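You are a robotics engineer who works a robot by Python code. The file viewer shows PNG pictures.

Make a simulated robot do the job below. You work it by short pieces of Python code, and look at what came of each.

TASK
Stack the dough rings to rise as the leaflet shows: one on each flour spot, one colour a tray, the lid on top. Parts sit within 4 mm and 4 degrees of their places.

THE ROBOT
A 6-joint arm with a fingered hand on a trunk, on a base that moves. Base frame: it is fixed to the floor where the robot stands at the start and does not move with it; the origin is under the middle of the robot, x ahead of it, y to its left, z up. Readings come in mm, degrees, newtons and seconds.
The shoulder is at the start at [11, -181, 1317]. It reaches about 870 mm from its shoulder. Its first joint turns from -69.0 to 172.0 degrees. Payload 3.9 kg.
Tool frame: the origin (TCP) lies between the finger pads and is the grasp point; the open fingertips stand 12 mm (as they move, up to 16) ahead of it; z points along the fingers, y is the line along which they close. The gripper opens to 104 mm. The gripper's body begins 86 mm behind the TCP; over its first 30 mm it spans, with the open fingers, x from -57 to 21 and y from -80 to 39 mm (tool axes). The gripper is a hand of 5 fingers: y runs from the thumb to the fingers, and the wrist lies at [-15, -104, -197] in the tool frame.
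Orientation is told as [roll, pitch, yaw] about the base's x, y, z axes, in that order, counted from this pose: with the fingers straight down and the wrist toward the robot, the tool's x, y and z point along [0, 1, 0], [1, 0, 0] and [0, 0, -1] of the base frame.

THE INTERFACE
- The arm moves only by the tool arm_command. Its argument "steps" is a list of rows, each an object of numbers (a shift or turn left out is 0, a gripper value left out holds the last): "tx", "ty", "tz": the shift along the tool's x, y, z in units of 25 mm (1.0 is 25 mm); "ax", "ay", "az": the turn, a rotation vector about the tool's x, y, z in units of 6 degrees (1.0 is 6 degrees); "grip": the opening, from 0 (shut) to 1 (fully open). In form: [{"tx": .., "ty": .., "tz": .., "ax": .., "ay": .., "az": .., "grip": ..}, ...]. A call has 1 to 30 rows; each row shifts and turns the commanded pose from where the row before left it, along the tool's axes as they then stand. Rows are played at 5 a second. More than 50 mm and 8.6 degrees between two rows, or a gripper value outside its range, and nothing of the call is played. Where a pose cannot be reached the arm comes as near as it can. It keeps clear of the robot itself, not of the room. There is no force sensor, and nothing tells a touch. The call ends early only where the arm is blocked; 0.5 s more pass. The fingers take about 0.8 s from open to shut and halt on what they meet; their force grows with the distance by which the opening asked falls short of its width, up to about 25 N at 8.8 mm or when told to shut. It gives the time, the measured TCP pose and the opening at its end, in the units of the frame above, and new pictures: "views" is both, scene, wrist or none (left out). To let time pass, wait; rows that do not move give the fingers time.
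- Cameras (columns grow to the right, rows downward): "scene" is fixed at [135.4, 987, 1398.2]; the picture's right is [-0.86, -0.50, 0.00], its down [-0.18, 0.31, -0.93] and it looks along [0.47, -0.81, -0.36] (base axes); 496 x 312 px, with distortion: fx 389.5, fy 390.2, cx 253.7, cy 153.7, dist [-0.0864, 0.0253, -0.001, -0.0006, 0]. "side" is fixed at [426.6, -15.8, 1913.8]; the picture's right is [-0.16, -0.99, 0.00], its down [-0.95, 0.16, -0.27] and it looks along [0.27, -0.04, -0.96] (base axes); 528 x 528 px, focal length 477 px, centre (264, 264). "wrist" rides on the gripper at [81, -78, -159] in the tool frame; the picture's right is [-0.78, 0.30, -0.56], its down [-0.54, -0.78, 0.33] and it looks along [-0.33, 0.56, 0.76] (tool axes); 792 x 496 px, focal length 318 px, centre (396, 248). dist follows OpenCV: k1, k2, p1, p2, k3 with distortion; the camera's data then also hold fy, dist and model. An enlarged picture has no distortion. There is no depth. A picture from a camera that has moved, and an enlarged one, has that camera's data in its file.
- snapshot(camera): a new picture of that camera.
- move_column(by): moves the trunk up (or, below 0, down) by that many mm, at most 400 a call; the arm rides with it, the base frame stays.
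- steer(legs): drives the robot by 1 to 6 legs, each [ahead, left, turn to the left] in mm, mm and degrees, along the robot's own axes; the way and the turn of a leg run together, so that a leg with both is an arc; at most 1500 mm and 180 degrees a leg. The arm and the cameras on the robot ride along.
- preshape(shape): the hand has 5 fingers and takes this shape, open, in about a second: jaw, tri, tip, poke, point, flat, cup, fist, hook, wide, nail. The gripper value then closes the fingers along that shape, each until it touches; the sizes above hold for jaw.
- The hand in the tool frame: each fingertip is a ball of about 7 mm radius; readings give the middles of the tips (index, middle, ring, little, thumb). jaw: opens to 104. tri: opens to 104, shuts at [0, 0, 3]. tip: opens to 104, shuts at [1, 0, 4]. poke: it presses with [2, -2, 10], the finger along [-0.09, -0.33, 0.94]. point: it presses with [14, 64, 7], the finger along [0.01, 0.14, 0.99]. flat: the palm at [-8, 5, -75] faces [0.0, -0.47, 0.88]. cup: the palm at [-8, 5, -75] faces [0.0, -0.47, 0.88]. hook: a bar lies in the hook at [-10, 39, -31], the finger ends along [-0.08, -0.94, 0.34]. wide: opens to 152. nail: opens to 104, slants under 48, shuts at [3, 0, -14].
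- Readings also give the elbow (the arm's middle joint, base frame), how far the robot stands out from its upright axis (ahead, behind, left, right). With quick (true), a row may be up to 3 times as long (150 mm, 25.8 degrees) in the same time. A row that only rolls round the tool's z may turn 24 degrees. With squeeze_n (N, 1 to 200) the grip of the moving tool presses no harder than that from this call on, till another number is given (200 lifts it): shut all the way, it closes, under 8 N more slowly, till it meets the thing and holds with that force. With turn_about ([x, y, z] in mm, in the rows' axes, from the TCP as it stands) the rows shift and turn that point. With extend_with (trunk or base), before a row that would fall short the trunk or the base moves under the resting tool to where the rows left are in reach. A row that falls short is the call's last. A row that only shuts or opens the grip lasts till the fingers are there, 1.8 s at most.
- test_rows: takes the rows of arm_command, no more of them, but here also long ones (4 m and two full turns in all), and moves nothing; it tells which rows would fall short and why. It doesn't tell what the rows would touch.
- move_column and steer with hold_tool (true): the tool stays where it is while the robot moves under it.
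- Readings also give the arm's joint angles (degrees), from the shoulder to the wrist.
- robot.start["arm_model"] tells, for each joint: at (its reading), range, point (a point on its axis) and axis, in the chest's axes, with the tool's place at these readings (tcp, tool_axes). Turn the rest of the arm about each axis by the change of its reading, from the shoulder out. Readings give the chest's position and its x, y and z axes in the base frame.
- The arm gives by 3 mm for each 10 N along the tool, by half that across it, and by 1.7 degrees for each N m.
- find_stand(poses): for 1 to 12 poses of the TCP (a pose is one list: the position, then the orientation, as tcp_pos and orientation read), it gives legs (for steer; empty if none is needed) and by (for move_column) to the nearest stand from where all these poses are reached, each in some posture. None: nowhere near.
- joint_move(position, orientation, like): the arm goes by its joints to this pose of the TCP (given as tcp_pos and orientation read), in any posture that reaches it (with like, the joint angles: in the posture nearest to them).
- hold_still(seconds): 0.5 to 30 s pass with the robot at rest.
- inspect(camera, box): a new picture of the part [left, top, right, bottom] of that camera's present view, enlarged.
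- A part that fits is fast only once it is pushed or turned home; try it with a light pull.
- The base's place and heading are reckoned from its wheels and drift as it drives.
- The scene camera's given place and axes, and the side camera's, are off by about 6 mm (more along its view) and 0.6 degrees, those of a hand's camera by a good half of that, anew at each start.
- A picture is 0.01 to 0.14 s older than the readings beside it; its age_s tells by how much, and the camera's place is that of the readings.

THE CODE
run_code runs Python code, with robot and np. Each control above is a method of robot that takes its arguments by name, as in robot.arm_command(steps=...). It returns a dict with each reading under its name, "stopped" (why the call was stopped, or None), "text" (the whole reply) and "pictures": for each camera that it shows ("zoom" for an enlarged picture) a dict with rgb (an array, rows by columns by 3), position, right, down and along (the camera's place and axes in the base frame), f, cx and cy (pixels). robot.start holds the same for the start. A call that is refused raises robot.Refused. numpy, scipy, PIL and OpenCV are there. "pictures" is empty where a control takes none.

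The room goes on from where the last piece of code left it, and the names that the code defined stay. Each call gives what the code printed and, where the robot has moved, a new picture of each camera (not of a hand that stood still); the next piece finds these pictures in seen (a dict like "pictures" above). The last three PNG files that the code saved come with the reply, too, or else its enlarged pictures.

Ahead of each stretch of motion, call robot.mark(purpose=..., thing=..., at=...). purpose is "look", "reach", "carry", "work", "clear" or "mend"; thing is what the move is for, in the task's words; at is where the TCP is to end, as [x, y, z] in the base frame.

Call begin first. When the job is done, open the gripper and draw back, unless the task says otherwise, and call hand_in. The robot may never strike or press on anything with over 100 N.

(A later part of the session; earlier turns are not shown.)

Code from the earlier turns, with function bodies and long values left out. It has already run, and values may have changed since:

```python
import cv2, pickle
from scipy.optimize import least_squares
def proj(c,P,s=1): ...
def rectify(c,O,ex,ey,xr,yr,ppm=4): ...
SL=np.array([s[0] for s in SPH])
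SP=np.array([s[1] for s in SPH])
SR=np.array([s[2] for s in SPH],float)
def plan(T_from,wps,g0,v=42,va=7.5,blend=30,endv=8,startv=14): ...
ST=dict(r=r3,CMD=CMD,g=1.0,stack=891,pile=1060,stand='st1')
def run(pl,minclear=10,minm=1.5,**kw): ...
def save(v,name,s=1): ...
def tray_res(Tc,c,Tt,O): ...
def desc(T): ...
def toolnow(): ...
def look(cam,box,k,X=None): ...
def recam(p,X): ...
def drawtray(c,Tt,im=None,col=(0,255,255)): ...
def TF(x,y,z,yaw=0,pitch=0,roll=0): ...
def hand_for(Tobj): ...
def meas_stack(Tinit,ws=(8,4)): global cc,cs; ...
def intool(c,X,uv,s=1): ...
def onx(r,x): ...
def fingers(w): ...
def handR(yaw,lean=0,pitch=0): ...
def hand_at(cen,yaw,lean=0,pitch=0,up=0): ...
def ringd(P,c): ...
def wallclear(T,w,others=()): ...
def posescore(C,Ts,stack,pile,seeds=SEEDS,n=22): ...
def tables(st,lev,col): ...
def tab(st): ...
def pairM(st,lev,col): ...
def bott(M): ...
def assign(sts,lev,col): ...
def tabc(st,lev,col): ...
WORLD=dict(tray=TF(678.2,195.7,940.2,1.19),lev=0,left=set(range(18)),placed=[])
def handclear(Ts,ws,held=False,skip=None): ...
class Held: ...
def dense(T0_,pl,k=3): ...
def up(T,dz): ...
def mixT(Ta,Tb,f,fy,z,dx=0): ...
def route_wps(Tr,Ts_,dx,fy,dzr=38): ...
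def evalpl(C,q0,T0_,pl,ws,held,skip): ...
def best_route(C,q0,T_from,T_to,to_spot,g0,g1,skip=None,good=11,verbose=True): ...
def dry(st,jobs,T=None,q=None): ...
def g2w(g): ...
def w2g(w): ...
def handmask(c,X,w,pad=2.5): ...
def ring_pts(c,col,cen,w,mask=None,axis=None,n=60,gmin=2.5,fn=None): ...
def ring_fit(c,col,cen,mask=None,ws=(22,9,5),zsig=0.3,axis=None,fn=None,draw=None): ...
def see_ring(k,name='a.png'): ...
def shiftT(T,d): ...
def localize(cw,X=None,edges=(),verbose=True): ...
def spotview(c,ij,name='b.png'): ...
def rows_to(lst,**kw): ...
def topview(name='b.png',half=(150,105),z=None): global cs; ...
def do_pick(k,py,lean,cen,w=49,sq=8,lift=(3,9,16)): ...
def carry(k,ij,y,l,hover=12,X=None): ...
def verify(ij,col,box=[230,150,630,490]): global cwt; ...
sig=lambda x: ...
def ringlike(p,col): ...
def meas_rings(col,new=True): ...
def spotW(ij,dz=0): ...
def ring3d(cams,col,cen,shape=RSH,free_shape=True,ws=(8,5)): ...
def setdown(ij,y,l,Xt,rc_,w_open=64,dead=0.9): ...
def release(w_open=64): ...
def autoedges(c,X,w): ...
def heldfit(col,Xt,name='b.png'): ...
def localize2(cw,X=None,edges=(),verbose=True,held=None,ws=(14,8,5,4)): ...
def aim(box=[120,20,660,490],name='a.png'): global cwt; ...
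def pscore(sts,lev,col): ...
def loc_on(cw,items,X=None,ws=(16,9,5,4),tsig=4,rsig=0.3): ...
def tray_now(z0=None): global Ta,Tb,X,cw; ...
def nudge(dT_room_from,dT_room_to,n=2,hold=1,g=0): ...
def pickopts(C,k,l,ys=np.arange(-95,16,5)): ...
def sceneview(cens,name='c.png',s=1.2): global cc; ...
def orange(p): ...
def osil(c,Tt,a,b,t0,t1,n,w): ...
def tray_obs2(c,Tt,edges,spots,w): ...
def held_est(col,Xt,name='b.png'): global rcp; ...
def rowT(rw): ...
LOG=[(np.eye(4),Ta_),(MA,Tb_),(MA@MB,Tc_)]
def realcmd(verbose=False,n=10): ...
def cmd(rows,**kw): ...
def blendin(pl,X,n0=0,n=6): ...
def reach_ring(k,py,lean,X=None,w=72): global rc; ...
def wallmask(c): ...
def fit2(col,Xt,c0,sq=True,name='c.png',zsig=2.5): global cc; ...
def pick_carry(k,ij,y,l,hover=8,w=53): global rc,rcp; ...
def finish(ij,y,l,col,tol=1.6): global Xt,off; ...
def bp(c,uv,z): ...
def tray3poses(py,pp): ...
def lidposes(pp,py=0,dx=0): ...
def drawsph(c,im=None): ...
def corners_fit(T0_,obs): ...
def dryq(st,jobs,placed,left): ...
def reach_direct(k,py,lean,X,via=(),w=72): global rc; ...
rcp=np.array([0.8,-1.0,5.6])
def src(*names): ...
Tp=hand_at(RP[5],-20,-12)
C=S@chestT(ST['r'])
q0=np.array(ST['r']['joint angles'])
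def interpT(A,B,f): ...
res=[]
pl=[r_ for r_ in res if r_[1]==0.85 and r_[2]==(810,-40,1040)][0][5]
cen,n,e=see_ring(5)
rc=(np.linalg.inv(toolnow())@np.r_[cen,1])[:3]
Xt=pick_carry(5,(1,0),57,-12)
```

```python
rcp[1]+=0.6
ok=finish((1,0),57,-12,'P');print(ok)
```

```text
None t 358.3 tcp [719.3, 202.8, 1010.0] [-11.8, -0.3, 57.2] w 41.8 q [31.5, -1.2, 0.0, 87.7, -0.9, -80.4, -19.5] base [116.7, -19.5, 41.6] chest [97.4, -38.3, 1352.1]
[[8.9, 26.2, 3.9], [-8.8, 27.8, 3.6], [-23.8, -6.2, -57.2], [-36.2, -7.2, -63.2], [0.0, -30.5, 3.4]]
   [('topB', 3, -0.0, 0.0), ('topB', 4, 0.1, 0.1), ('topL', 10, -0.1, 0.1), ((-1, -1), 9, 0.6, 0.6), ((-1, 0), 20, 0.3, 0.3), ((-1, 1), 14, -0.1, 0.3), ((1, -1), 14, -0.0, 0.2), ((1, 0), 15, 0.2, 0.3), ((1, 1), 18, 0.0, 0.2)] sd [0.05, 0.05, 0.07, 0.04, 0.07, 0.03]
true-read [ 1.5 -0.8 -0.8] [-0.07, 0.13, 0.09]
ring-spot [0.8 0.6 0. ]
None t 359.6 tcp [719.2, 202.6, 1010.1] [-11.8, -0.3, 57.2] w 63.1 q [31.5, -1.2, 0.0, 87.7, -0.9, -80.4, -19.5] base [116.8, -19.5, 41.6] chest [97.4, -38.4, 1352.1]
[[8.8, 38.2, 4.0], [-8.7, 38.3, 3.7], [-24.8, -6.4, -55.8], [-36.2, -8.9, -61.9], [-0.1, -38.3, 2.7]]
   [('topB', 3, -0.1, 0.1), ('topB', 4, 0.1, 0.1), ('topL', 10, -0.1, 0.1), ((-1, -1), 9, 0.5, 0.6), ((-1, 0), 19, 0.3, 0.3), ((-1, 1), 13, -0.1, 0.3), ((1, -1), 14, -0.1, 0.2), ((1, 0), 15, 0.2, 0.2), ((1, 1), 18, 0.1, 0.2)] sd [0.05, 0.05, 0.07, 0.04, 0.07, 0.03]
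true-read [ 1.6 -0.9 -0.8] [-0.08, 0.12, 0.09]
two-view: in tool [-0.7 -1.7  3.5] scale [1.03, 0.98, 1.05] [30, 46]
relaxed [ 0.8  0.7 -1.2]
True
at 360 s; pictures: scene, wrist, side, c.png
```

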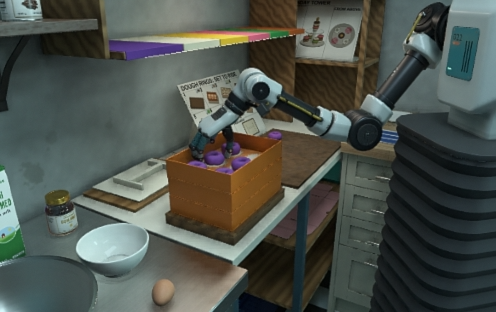

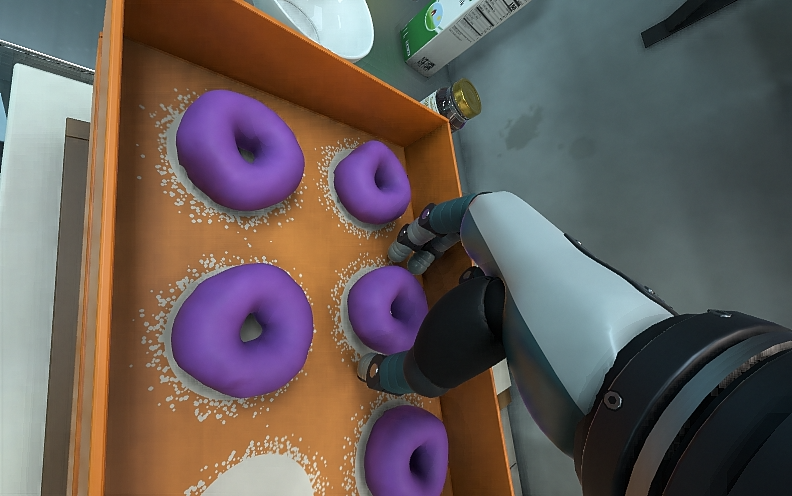

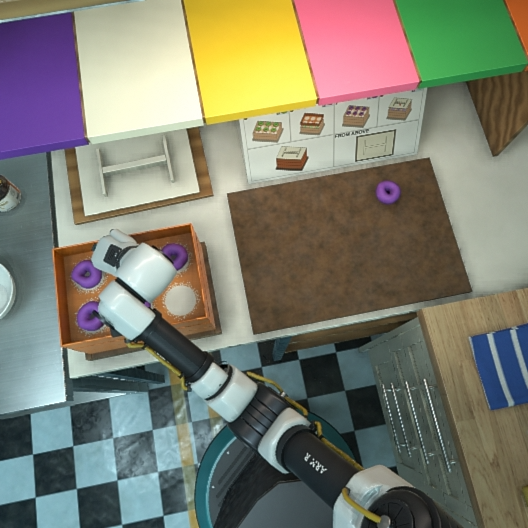

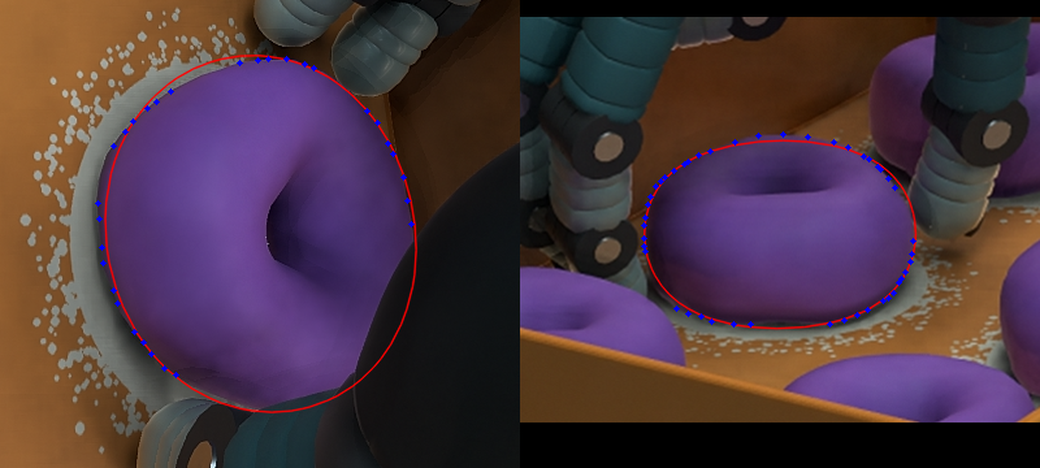

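```python
cen=reach_ring(4,-45,0,Xt);WORLD['placed'].append((1,0));meas_rings('P')
```

```text
route 12.7 (0, np.float64(0.67), {'m': 13, 'sg': 36, 'c': 39, 'hc': np.float64(6.8), 'dq': 11, 'n': 20})
rows 20 ikerr 0.0 margin 12.0 sig 36.0 clear (39, 'stack', 6) dq 11.0 qend [  3.  53.  55.  19. -57.  75.]
None t 365.0 tcp [837.5, -382.2, 885.7] [-0.1, 0.1, -44.9] w 72.1 q [0.5, 53.8, 0.0, 59.1, 19.5, -58.9, 77.0] base [116.7, -19.5, 41.6] chest [98.0, -42.2, 1351.4]
cmd-meas [ 1.6 -1.6  2.1] [-0.1, 0.1, -0.09]
ring 4 seen-known [-3.8  2.3  0. ] 34 0.22
ring in tool [-1.  -2.7  1.9]
(-1, 1) off x -0.5 y -1.5  |1.6|  (to base 0.6)  size 57.3 x 58.4
(1, 1) off x -0.3 y -0.5  |0.6|  (to base 0.4)  size 54.5 x 61.2
(1, -1) off x 0.7 y -1.0  |1.3|  (to base 0.9)  size 56.7 x 58.2
(-1, 0) off x -0.7 y -0.3  |0.8|  (to base 0.7)  size 57.2 x 57.5
(1, 0) off x 0.6 y -0.2  |0.6|  (to base 1.0)  size 57.0 x 58.5
at 365 s; pictures: scene, wrist, side, a.png, b.png
```

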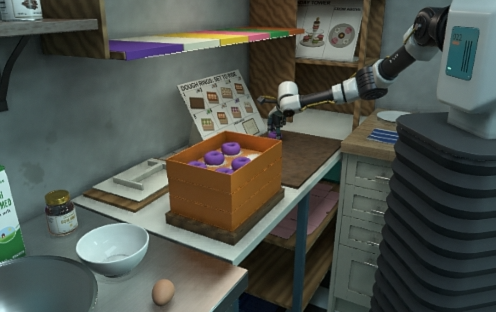

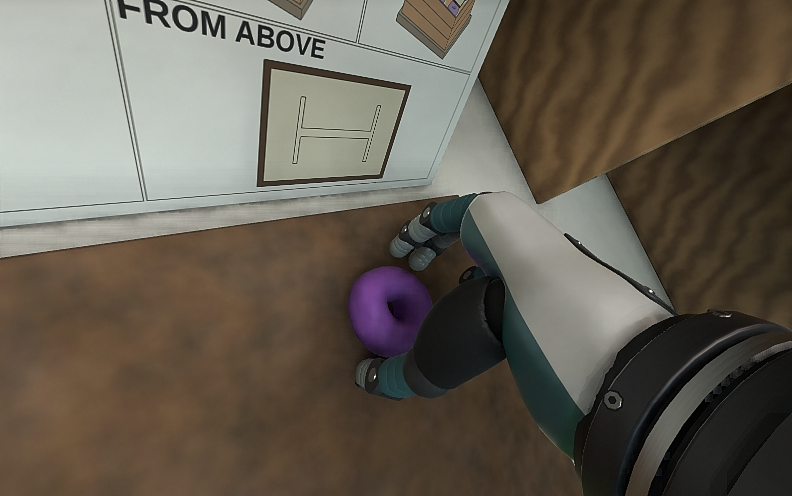

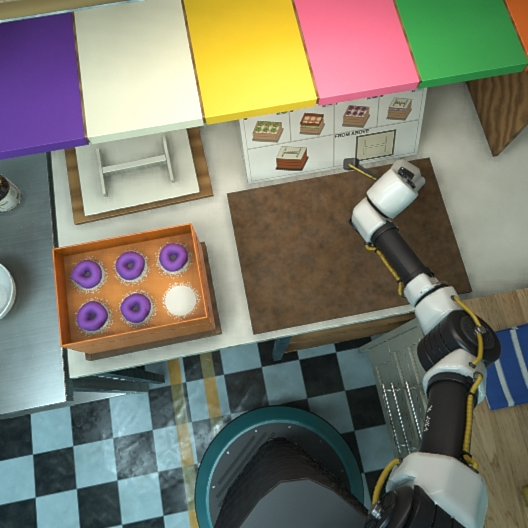

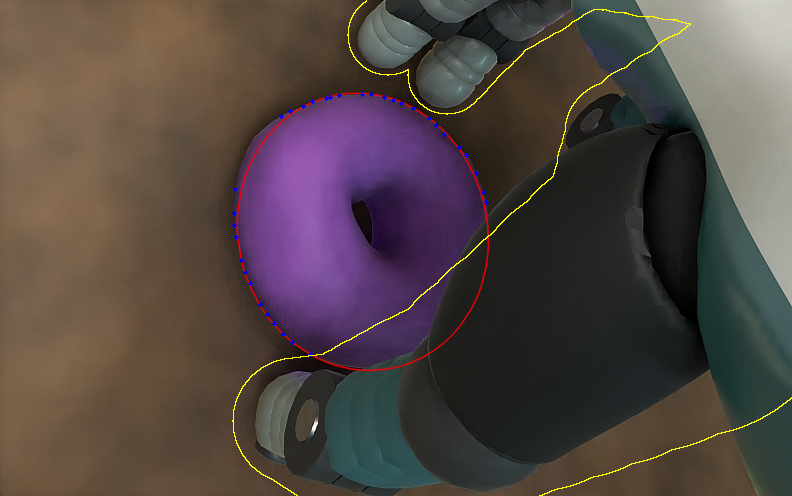

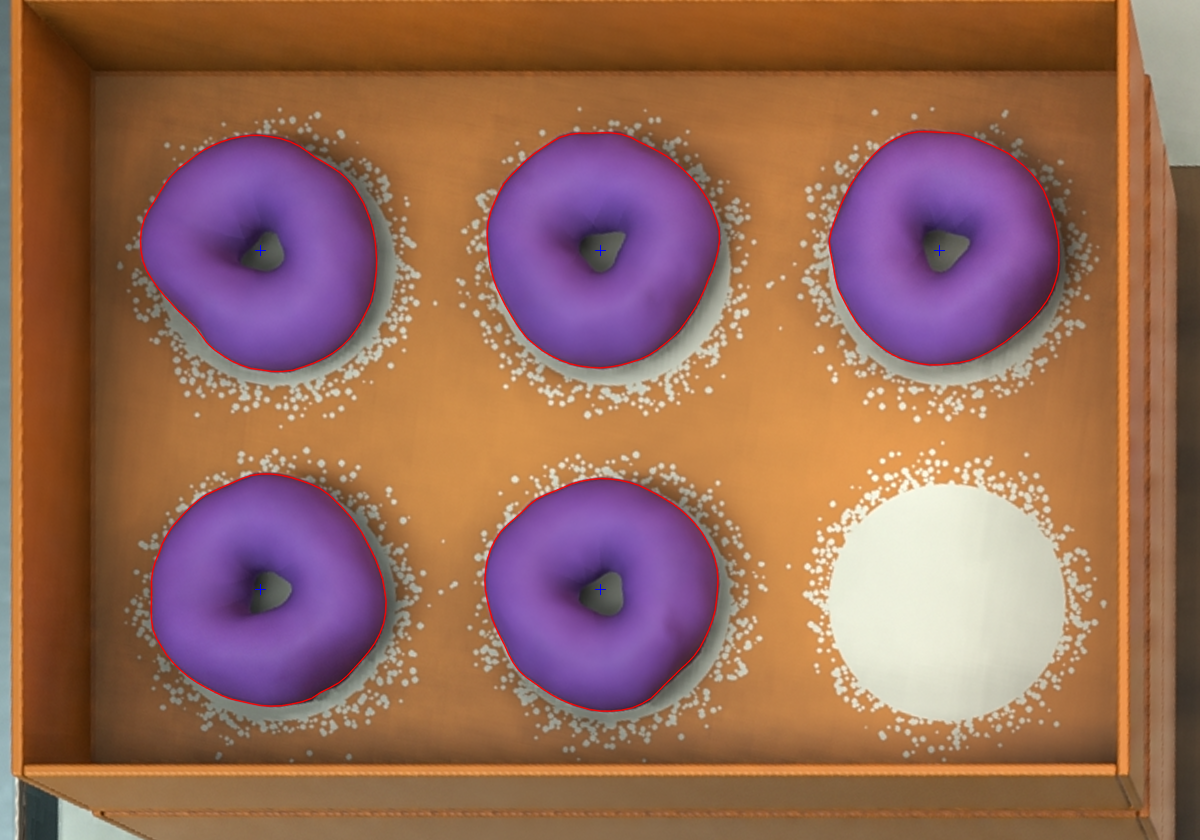

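```python
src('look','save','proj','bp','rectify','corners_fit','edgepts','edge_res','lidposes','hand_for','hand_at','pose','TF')
cL_side=look('side',[60,115,215,230],6);cL_scene=look('scene',[78,135,190,215],6)
save(cL_side['rgb'],'a.png');save(cL_scene['rgb'],'b.png')
cLf=look('wrist',[230,30,450,210],4);save(cLf['rgb'],'c.png')
```

```text
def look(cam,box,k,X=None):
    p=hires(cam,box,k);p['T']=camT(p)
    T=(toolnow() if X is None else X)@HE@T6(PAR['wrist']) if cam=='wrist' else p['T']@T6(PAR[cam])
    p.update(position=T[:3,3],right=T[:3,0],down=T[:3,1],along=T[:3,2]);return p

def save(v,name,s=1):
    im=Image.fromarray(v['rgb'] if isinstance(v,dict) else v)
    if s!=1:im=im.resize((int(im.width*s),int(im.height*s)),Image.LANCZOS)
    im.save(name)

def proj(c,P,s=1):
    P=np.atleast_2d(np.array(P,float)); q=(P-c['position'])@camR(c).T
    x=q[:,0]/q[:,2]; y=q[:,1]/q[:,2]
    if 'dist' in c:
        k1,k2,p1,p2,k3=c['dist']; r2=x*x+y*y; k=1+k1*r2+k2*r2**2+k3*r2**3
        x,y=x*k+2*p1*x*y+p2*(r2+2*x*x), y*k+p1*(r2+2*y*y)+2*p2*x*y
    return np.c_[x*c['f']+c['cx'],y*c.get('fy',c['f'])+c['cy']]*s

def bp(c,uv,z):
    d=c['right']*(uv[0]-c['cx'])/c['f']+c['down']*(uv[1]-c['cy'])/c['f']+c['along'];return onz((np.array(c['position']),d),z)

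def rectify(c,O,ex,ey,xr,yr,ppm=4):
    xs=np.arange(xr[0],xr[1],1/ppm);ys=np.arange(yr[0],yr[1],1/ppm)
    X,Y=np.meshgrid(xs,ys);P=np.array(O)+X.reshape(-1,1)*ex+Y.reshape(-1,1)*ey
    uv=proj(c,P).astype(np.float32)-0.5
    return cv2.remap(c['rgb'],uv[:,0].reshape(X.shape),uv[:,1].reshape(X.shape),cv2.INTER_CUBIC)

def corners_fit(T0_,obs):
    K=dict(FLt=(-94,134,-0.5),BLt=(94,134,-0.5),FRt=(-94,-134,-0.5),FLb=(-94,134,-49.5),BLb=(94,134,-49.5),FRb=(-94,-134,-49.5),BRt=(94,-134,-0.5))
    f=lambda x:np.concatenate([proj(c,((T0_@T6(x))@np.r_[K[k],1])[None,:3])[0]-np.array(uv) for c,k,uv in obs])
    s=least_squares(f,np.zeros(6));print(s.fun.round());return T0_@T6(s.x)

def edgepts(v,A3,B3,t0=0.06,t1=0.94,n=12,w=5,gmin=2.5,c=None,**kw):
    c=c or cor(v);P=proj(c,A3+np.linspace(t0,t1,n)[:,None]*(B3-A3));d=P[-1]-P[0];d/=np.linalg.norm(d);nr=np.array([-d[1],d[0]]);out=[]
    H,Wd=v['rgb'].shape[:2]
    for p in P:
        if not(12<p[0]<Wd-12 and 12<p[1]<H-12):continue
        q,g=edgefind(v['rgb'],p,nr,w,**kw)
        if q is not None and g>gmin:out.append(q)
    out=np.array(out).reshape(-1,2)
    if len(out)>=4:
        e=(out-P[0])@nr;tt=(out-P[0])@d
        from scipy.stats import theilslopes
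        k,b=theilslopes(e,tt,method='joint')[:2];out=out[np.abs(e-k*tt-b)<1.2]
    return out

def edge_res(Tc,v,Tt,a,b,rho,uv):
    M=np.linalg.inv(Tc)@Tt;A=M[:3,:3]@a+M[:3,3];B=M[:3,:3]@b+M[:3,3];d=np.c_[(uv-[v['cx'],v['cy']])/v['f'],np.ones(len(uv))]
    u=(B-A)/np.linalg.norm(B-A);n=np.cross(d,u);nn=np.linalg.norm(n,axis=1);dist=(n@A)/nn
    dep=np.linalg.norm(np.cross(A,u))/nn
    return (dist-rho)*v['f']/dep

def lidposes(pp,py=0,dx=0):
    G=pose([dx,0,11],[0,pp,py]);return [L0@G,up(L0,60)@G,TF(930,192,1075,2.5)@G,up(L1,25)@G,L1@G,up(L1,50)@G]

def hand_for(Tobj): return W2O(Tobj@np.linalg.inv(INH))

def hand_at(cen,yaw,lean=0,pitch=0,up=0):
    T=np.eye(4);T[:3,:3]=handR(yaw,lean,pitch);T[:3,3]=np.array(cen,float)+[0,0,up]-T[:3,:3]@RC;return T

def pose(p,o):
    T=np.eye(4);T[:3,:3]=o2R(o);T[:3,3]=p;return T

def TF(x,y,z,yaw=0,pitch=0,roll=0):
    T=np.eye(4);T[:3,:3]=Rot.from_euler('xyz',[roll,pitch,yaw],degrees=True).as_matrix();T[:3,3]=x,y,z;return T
at 365 s; pictures: a.png, b.png, c.png
```

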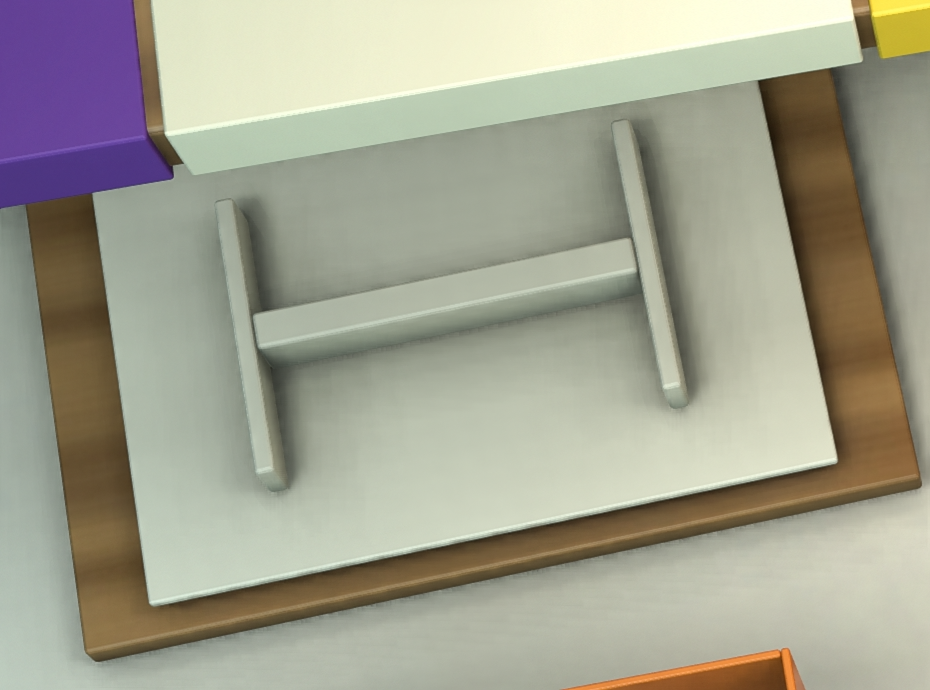

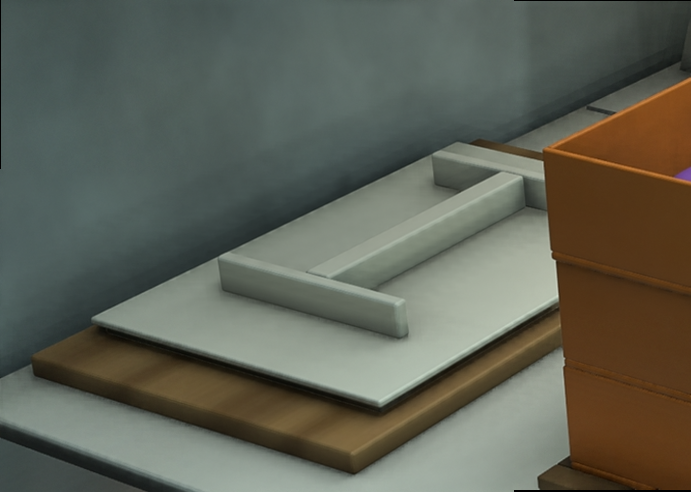

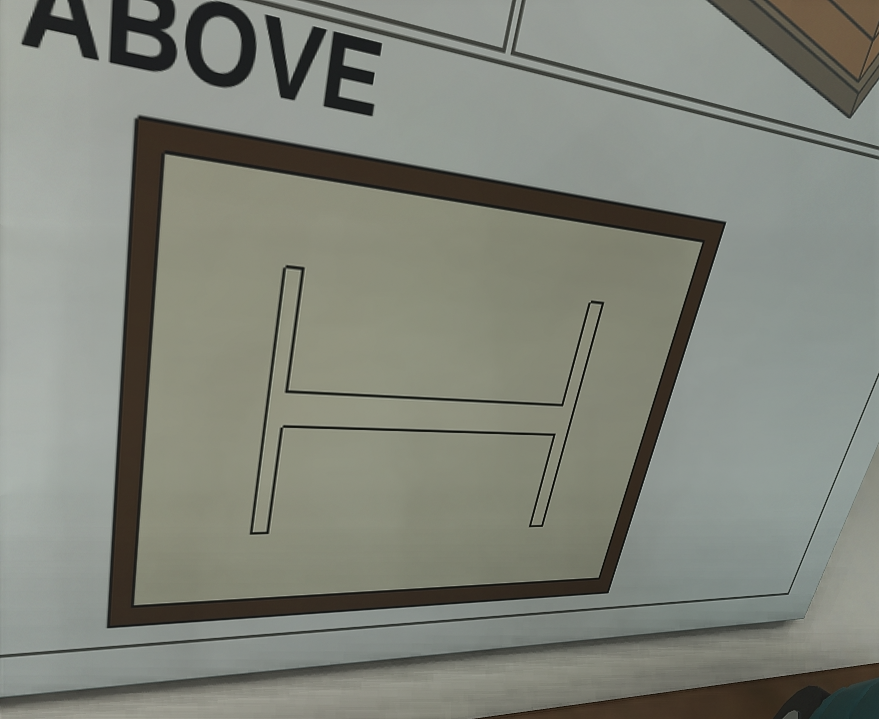

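```python
Xt=pick_carry(4,(-1,-1),42,0)
```

```text
route 10.8 (30, np.float64(0.47), {'m': 11, 'sg': 31, 'c': 31, 'hc': np.float64(7.9), 'dq': 10, 'n': 21})
rows 25 ikerr 0.0 margin 11.0 sig 31.0 clear (31, 'stack', 6) dq 10.0 qend [ 14.   5. 116.   5. -93.   2.]
None t 371.0 tcp [638.2, 112.3, 1016.8] [-0.2, -0.1, 42.1] w 41.3 q [14.2, 4.6, 0.0, 116.5, 4.3, -93.5, 1.4] base [116.8, -19.5, 41.6] chest [97.4, -39.4, 1351.9]
cmd-meas [0.7 0.6 1. ] [0.1, 0.2, -0.09]
[[8.2, 26.9, 4.4], [-8.8, 25.8, 4.2], [-25.8, -6.6, -57.0], [-37.1, -8.1, -62.7], [0.2, -31.2, 2.9]]
   [('topB', 9, -0.1, 0.1), ('vFR', 6, 0.0, 0.0), ((-1, -1), 6, 0.1, 0.2), ((-1, 0), 10, 0.2, 0.5), ((-1, 1), 14, -0.0, 0.6), ((1, -1), 3, 0.1, 0.1), ((1, 0), 17, 0.1, 0.3), ((1, 1), 18, -0.1, 0.2)] sd [0.09, 0.08, 0.12, 0.09, 0.09, 0.06]
true-read [ 1.6 -1.3 -0.5] [0.04, 0.12, 0.13]
held fit in tool [ 0.3 -3.8  2.6] rcp [-0.7 -1.5  2.6] 15 0.34
mid -2.4 rcp -> [-0.5 -3.4  1.9]
two-view: in tool [-0.5 -2.4  4.7] scale [1.06, 0.92, 1.06] [25, 21]
rcp [-0.5 -2.8  3. ] ring-spot [-0.2 -2.5  6.1]
at 371 s; pictures: scene, wrist, side, a.png, c.png
```

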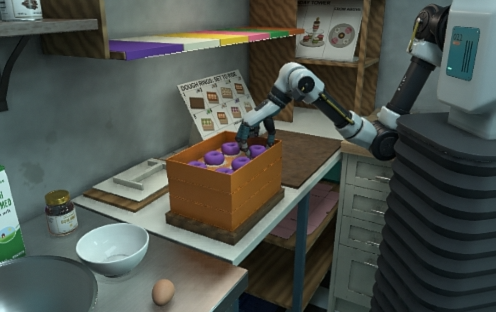

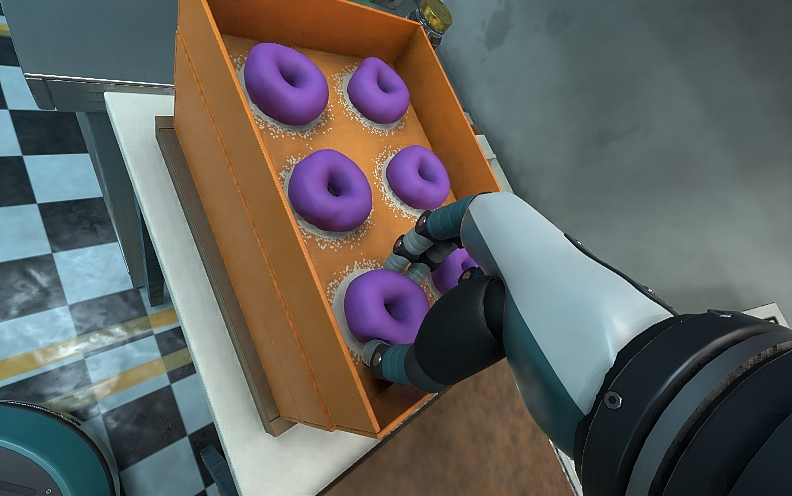

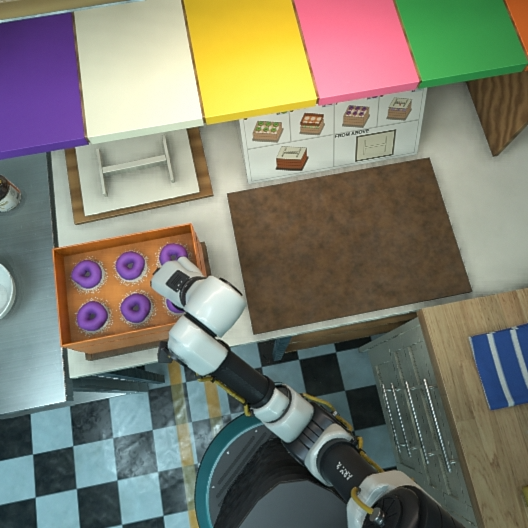

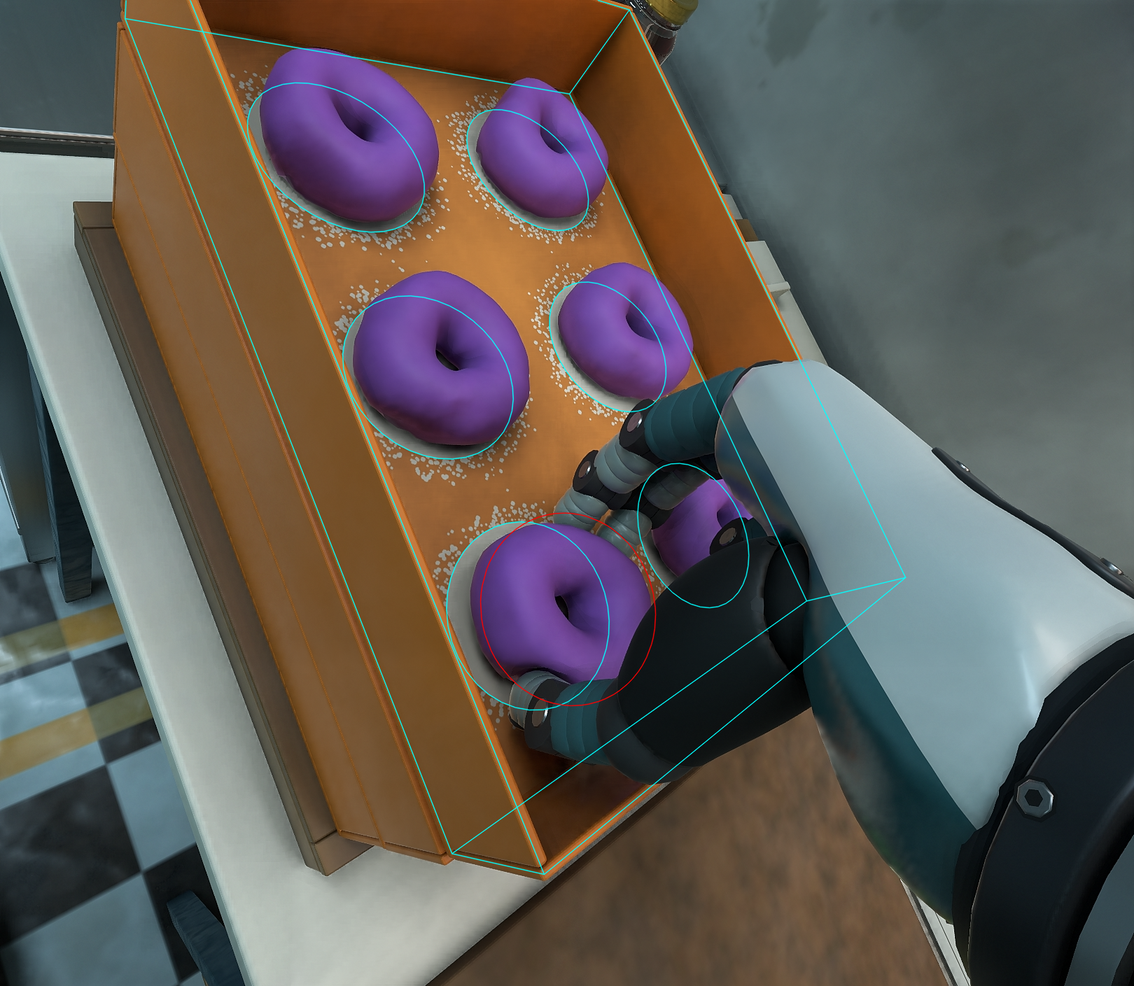

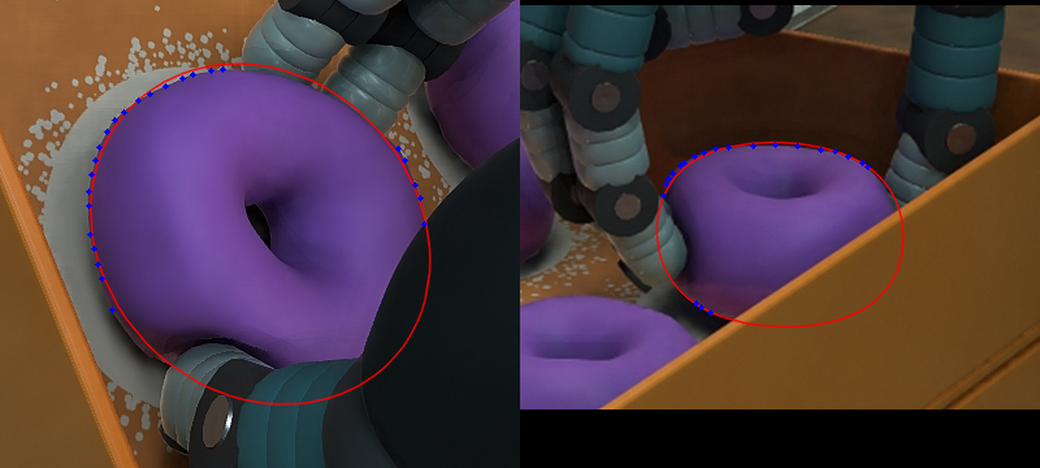

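```python
rcp[1]+=0.6
ok=finish((-1,-1),42,0,'P');print(ok)
```

```text
None t 371.9 tcp [637.7, 114.6, 1010.9] [-0.2, -0.1, 42.1] w 41.3 q [13.8, 4.1, 0.0, 115.7, 3.8, -92.3, 1.2] base [116.8, -19.5, 41.6] chest [97.2, -39.3, 1351.9]
[[8.2, 26.9, 4.4], [-8.8, 25.8, 4.2], [-25.8, -6.6, -57.0], [-37.1, -8.1, -62.7], [0.2, -31.2, 2.9]]
   [('topB', 9, -0.1, 0.1), ('topR', 4, 0.1, 0.1), ('vFR', 6, -0.0, 0.0), ((-1, -1), 4, 0.0, 0.1), ((-1, 0), 10, 0.1, 0.4), ((-1, 1), 13, 0.0, 0.8), ((1, -1), 7, 0.0, 0.1), ((1, 0), 16, 0.1, 0.3), ((1, 1), 18, -0.1, 0.2)] sd [0.09, 0.07, 0.08, 0.07, 0.07, 0.05]
true-read [ 2.1 -1.7 -0.9] [-0.01, 0.1, 0.1]
ring-spot [ 0.3 -0.2 -0.2]
None t 373.4 tcp [637.7, 114.8, 1011.1] [-0.2, -0.2, 42.1] w 62.0 q [13.8, 4.1, 0.0, 115.7, 3.8, -92.3, 1.2] base [116.8, -19.5, 41.6] chest [97.2, -39.3, 1351.9]
[[8.3, 37.3, 5.2], [-8.7, 38.3, 4.1], [-25.4, -7.4, -54.9], [-35.7, -7.4, -61.6], [-0.6, -38.5, 3.2]]
   [('topB', 9, -0.2, 0.2), ('topR', 3, -0.0, 0.0), ('vFR', 6, 0.0, 0.0), ((-1, -1), 3, -0.1, 0.1), ((-1, 0), 11, 0.3, 0.5), ((-1, 1), 12, 0.1, 0.7), ((1, -1), 10, 0.0, 0.1), ((1, 0), 17, 0.2, 0.2), ((1, 1), 18, -0.1, 0.2)] sd [0.09, 0.07, 0.09, 0.07, 0.07, 0.05]
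true-read [ 2.  -1.7 -0.9] [-0.03, 0.19, 0.11]
two-view: in tool [-0.8 -1.9  4.1] scale [1.05, 0.98, 1.04] [34, 26]
relaxed [ 0.6 -0.1 -1.2]
True
at 373 s; pictures: scene, wrist, side, c.png
```

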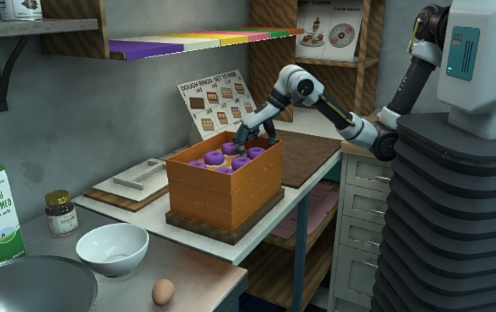

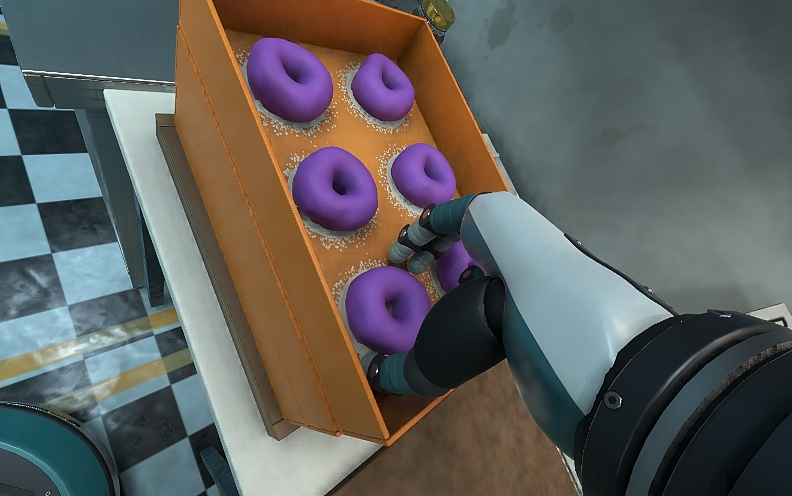

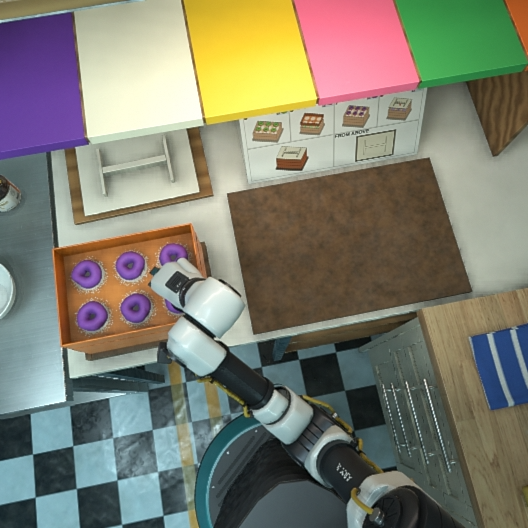

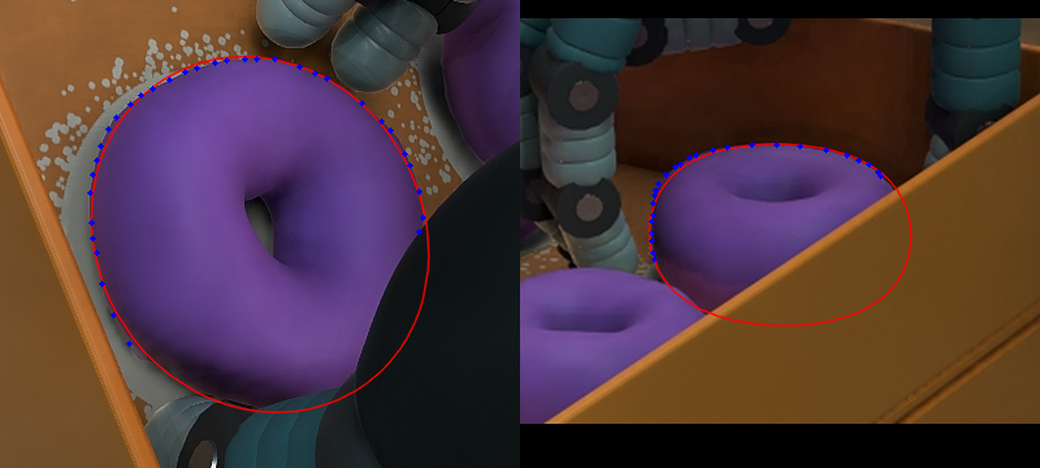

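```python
def lidpt(n,d):
    a,b,cx,y1,y2,hh,bw,hb=d
    return dict(FL=(-a,b,0),FR=(-a,-b,0),BL=(a,b,0),BR=(a,-b,0),
      LoB=(cx,y2,hh),LiB=(cx,y1,hh),LoF=(-cx,y2,hh),LiF=(-cx,y1,hh),RiB=(cx,-y1,hh),RoB=(cx,-y2,hh),RiF=(-cx,-y1,hh),RoF=(-cx,-y2,hh),
      LoFb=(-cx,y2,0),LiFb=(-cx,y1,0),RiFb=(-cx,-y1,0),RoFb=(-cx,-y2,0),LoBb=(cx,y2,0),RiBb=(cx,-y1,0),
      bLB=(bw,y1,hb),bLF=(-bw,y1,hb),bRB=(bw,-y1,hb),bRF=(-bw,-y1,hb),bLFb=(-bw,y1,0),bRFb=(-bw,-y1,0))[n]
obsL=[(cL_side,k,uv) for k,uv in dict(FL=(151,602),FR=(836,460),LoB=(216,201),LiB=(231,199),LoF=(257,471),LiF=(273,468),RiB=(613,122),RoB=(629,120),RiF=(664,387),RoF=(680,384),bLB=(254,315),bLF=(258,348),bRB=(630,238),bRF=(636,270),LoFb=(272,491),LiFb=(286,489),RiFb=(672,408),RoFb=(687,405),bLFb=(272,364),bRFb=(640,294)).items()]
obsL+=[(cL_scene,k,uv) for k,uv in dict(FL=(381,403),BL=(92,319),LoB=(219,256),LoF=(398,303),LiF=(406,298),LoBb=(222,290),LoFb=(401,338),RiB=(433,154),RiBb=(435,183),bRF=(523,177),bRFb=(525,205),bRB=(503,172)).items()]
def fL(x):
    T=TF(*x[:4]);return np.concatenate([proj(c,(T@np.r_[lidpt(k,x[4:]),1])[None,:3])[0]-np.array(uv) for c,k,uv in obsL])
s=least_squares(fL,[1001,190,881,3.2,94,134,55,75,82,20,7,20],loss='soft_l1',f_scale=2);print(s.x.round(2).tolist());print(s.fun.reshape(-1,2).round().tolist())
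LD=s.x[4:].copy();L0=TF(*s.x[:4])
LEDG=[('FL','FR'),('FR','BR'),('BR','BL'),('BL','FL'),('LoB','LiB'),('LiB','LiF'),('LiF','LoF'),('LoF','LoB'),('RoB','RiB'),('RiB','RiF'),('RiF','RoF'),('RoF','RoB'),('bLB','bRB'),('bLF','bRF'),('bLFb','bRFb'),('LoFb','LoBb'),('LoF','LoFb')]
def drawlid(c,T,im=None,col=(255,0,0)):
    im=c['rgb'].copy() if im is None else im
    for a_,b_ in LEDG:
        P=np.array([(T@np.r_[lidpt(k,LD),1])[:3] for k in (a_,b_)]);P=P[0]+np.linspace(0,1,30)[:,None]*(P[1]-P[0]);P=P[(P-c['position'])@c['along']>20]
        if len(P)>1:cv2.polylines(im,[(proj(c,P)*16-8).clip(-1e6,1e6).astype(np.int32)],False,col,1,cv2.LINE_AA,4)
    return im
save(drawlid(cL_side,L0),'a.png');save(drawlid(cL_scene,L0),'b.png',1.5)
```

```text
[1000.64, 189.81, 883.25, 3.15, 94.59, 133.89, 58.96, 74.99, 81.82, 18.8, 6.99, 17.99]
[[-1.0, 1.0], [-1.0, -1.0], [-0.0, 0.0], [2.0, -1.0], [-0.0, 0.0], [1.0, -1.0], [-3.0, 0.0], [-2.0, -1.0], [-2.0, 0.0], [-1.0, -0.0], [-2.0, 1.0], [-1.0, -0.0], [3.0, 0.0], [3.0, -0.0], [0.0, 0.0], [4.0, -2.0], [-1.0, 1.0], [1.0, 0.0], [-1.0, 4.0], [8.0, -2.0], [0.0, -4.0], [-0.0, -3.0], [-0.0, 1.0], [-1.0, 1.0], [1.0, 0.0], [2.0, 0.0], [-0.0, 1.0], [-1.0, 0.0], [-0.0, 2.0], [1.0, -0.0], [2.0, 2.0], [1.0, 0.0]]
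at 373 s; pictures: a.png, b.png
```

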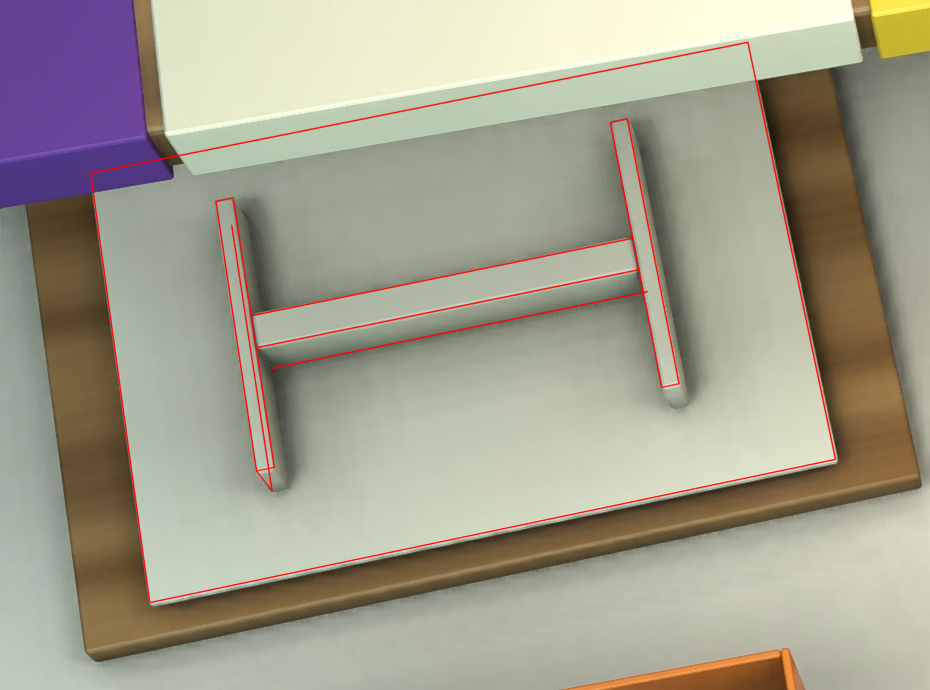

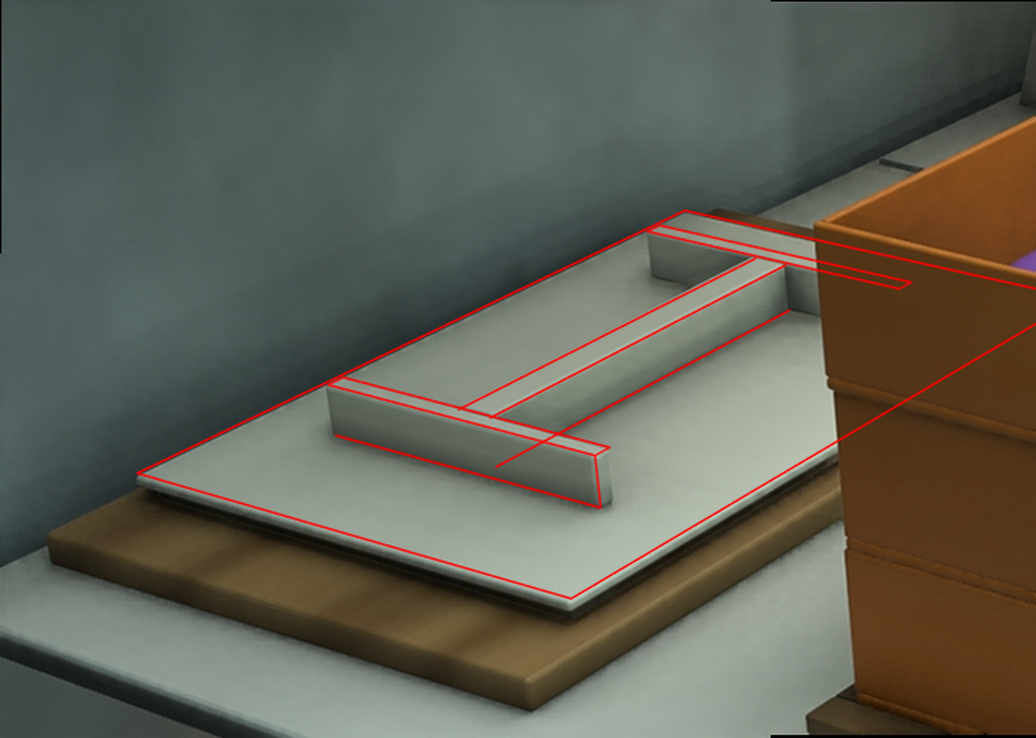

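```python
im=cL_scene['rgb'][370:490,290:480];im=cv2.resize(im,None,fx=6,fy=6,interpolation=cv2.INTER_CUBIC);im=(255*(im/255.)**0.6).astype(np.uint8);save(im,'a.png')
O=(L0@np.r_[0,135,0,1])[:3];r_=rectify(cL_scene,O,L0[:3,0],np.array([0,0,-1.]),(-115,115),(-8,22),5)
O=(L0@np.r_[-95,0,0,1])[:3];r2=rectify(cL_scene,O,-L0[:3,1],np.array([0,0,-1.]),(-155,75),(-8,22),5)
im=(255*(np.vstack([r_,r2])/255.)**0.6).astype(np.uint8)
for k in range(0,30,2):
    for y0 in (0,150):cv2.line(im,(0,y0+k*5),(20 if k!=8 else 60,y0+k*5),(255,0,0),1)
save(im,'b.png')
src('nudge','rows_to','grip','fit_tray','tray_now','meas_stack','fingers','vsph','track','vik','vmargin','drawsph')
print(SP,SL,SR)
```

```text
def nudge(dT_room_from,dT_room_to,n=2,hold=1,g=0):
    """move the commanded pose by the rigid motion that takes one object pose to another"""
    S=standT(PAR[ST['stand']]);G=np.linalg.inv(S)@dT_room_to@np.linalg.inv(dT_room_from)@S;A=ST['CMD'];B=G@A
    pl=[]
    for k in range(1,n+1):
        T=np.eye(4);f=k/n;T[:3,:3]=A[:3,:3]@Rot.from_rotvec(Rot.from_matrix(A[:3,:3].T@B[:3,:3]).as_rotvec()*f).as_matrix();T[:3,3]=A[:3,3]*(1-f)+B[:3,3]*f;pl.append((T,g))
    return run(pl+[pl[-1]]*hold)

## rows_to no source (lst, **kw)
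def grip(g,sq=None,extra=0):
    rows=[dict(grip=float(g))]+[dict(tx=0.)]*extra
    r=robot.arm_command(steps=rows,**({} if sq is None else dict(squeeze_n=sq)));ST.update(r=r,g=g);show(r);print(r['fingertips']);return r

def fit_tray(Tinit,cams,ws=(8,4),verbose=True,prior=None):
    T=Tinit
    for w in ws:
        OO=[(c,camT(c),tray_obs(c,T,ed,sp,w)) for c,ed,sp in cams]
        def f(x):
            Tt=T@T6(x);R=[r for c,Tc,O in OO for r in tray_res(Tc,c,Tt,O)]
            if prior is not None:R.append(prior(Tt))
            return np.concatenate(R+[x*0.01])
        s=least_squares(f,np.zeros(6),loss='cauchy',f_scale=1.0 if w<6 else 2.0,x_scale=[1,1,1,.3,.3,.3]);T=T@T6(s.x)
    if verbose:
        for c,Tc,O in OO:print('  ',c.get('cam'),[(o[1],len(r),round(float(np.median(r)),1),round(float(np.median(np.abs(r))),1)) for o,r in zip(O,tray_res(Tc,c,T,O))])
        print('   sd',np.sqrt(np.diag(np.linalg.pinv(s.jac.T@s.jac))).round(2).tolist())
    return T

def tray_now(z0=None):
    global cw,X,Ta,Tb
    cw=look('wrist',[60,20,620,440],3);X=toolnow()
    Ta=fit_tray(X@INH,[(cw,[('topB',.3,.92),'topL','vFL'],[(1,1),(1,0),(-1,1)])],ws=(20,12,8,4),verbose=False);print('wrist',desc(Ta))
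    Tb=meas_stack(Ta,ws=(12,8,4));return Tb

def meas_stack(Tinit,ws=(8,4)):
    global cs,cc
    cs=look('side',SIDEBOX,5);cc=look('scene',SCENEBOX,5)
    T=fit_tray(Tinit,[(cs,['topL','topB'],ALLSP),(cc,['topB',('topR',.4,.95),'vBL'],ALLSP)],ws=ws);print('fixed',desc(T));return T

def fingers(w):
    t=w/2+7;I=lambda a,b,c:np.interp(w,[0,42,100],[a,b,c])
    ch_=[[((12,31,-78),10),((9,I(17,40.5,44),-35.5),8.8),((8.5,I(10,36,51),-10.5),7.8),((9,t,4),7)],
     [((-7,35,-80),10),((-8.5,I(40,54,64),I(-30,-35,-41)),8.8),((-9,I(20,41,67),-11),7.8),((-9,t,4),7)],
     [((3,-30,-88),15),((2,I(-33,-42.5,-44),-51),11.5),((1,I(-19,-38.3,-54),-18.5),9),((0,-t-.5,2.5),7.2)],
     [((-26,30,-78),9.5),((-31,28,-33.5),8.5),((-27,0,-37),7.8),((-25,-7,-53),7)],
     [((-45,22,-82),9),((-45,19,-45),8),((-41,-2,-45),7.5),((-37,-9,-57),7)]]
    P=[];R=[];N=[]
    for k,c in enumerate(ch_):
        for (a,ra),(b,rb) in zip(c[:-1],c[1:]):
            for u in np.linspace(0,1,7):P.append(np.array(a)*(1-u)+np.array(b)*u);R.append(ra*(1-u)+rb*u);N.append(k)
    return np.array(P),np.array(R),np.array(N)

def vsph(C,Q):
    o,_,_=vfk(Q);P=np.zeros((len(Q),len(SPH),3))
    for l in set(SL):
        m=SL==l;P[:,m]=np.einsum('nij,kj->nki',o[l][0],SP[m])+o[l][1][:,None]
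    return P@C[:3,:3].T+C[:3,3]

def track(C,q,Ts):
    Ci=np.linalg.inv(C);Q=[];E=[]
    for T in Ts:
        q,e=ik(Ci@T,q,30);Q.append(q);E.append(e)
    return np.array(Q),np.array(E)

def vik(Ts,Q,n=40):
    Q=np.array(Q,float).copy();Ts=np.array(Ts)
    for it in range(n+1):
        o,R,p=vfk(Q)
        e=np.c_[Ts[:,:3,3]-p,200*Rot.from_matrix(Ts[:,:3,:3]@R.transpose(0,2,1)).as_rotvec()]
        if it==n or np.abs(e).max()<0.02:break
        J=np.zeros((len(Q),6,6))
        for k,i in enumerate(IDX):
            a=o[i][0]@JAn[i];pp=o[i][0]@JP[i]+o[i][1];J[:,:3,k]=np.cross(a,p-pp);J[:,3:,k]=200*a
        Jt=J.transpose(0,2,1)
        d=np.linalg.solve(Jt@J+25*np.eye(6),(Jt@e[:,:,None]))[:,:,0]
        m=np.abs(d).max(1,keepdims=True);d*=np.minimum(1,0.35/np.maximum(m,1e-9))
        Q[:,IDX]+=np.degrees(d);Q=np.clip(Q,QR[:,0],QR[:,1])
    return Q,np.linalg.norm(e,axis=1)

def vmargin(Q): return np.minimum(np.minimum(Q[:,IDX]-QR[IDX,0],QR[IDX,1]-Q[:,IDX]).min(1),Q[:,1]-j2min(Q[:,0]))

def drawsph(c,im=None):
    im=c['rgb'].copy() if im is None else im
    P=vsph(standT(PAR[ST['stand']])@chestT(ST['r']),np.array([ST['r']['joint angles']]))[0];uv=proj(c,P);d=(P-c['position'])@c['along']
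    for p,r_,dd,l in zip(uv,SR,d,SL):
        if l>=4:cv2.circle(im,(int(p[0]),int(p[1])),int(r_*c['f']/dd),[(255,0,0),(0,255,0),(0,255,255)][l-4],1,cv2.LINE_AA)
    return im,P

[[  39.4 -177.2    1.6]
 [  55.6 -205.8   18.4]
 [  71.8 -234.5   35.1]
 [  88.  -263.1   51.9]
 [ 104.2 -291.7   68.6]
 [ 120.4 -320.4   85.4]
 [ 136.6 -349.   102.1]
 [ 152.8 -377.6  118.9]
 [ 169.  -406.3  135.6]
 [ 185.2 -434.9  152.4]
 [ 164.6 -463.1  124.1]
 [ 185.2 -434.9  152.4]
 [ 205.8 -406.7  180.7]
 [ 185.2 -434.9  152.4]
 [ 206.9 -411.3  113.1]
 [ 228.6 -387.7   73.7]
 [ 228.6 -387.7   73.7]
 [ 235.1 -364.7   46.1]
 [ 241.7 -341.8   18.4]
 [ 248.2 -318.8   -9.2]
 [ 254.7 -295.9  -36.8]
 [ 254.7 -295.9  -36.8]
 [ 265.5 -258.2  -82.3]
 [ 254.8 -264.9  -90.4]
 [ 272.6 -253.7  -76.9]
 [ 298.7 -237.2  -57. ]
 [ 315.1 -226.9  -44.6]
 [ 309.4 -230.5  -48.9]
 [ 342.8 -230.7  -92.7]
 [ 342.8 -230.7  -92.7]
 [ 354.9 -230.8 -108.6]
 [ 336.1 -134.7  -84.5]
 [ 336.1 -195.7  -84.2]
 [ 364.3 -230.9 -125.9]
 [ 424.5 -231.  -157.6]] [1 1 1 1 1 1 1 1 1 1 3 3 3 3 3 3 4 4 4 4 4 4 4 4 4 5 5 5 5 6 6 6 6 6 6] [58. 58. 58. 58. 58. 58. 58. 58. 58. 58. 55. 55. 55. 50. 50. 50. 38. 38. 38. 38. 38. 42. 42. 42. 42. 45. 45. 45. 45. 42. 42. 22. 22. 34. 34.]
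at 373 s; pictures: a.png, b.png
```

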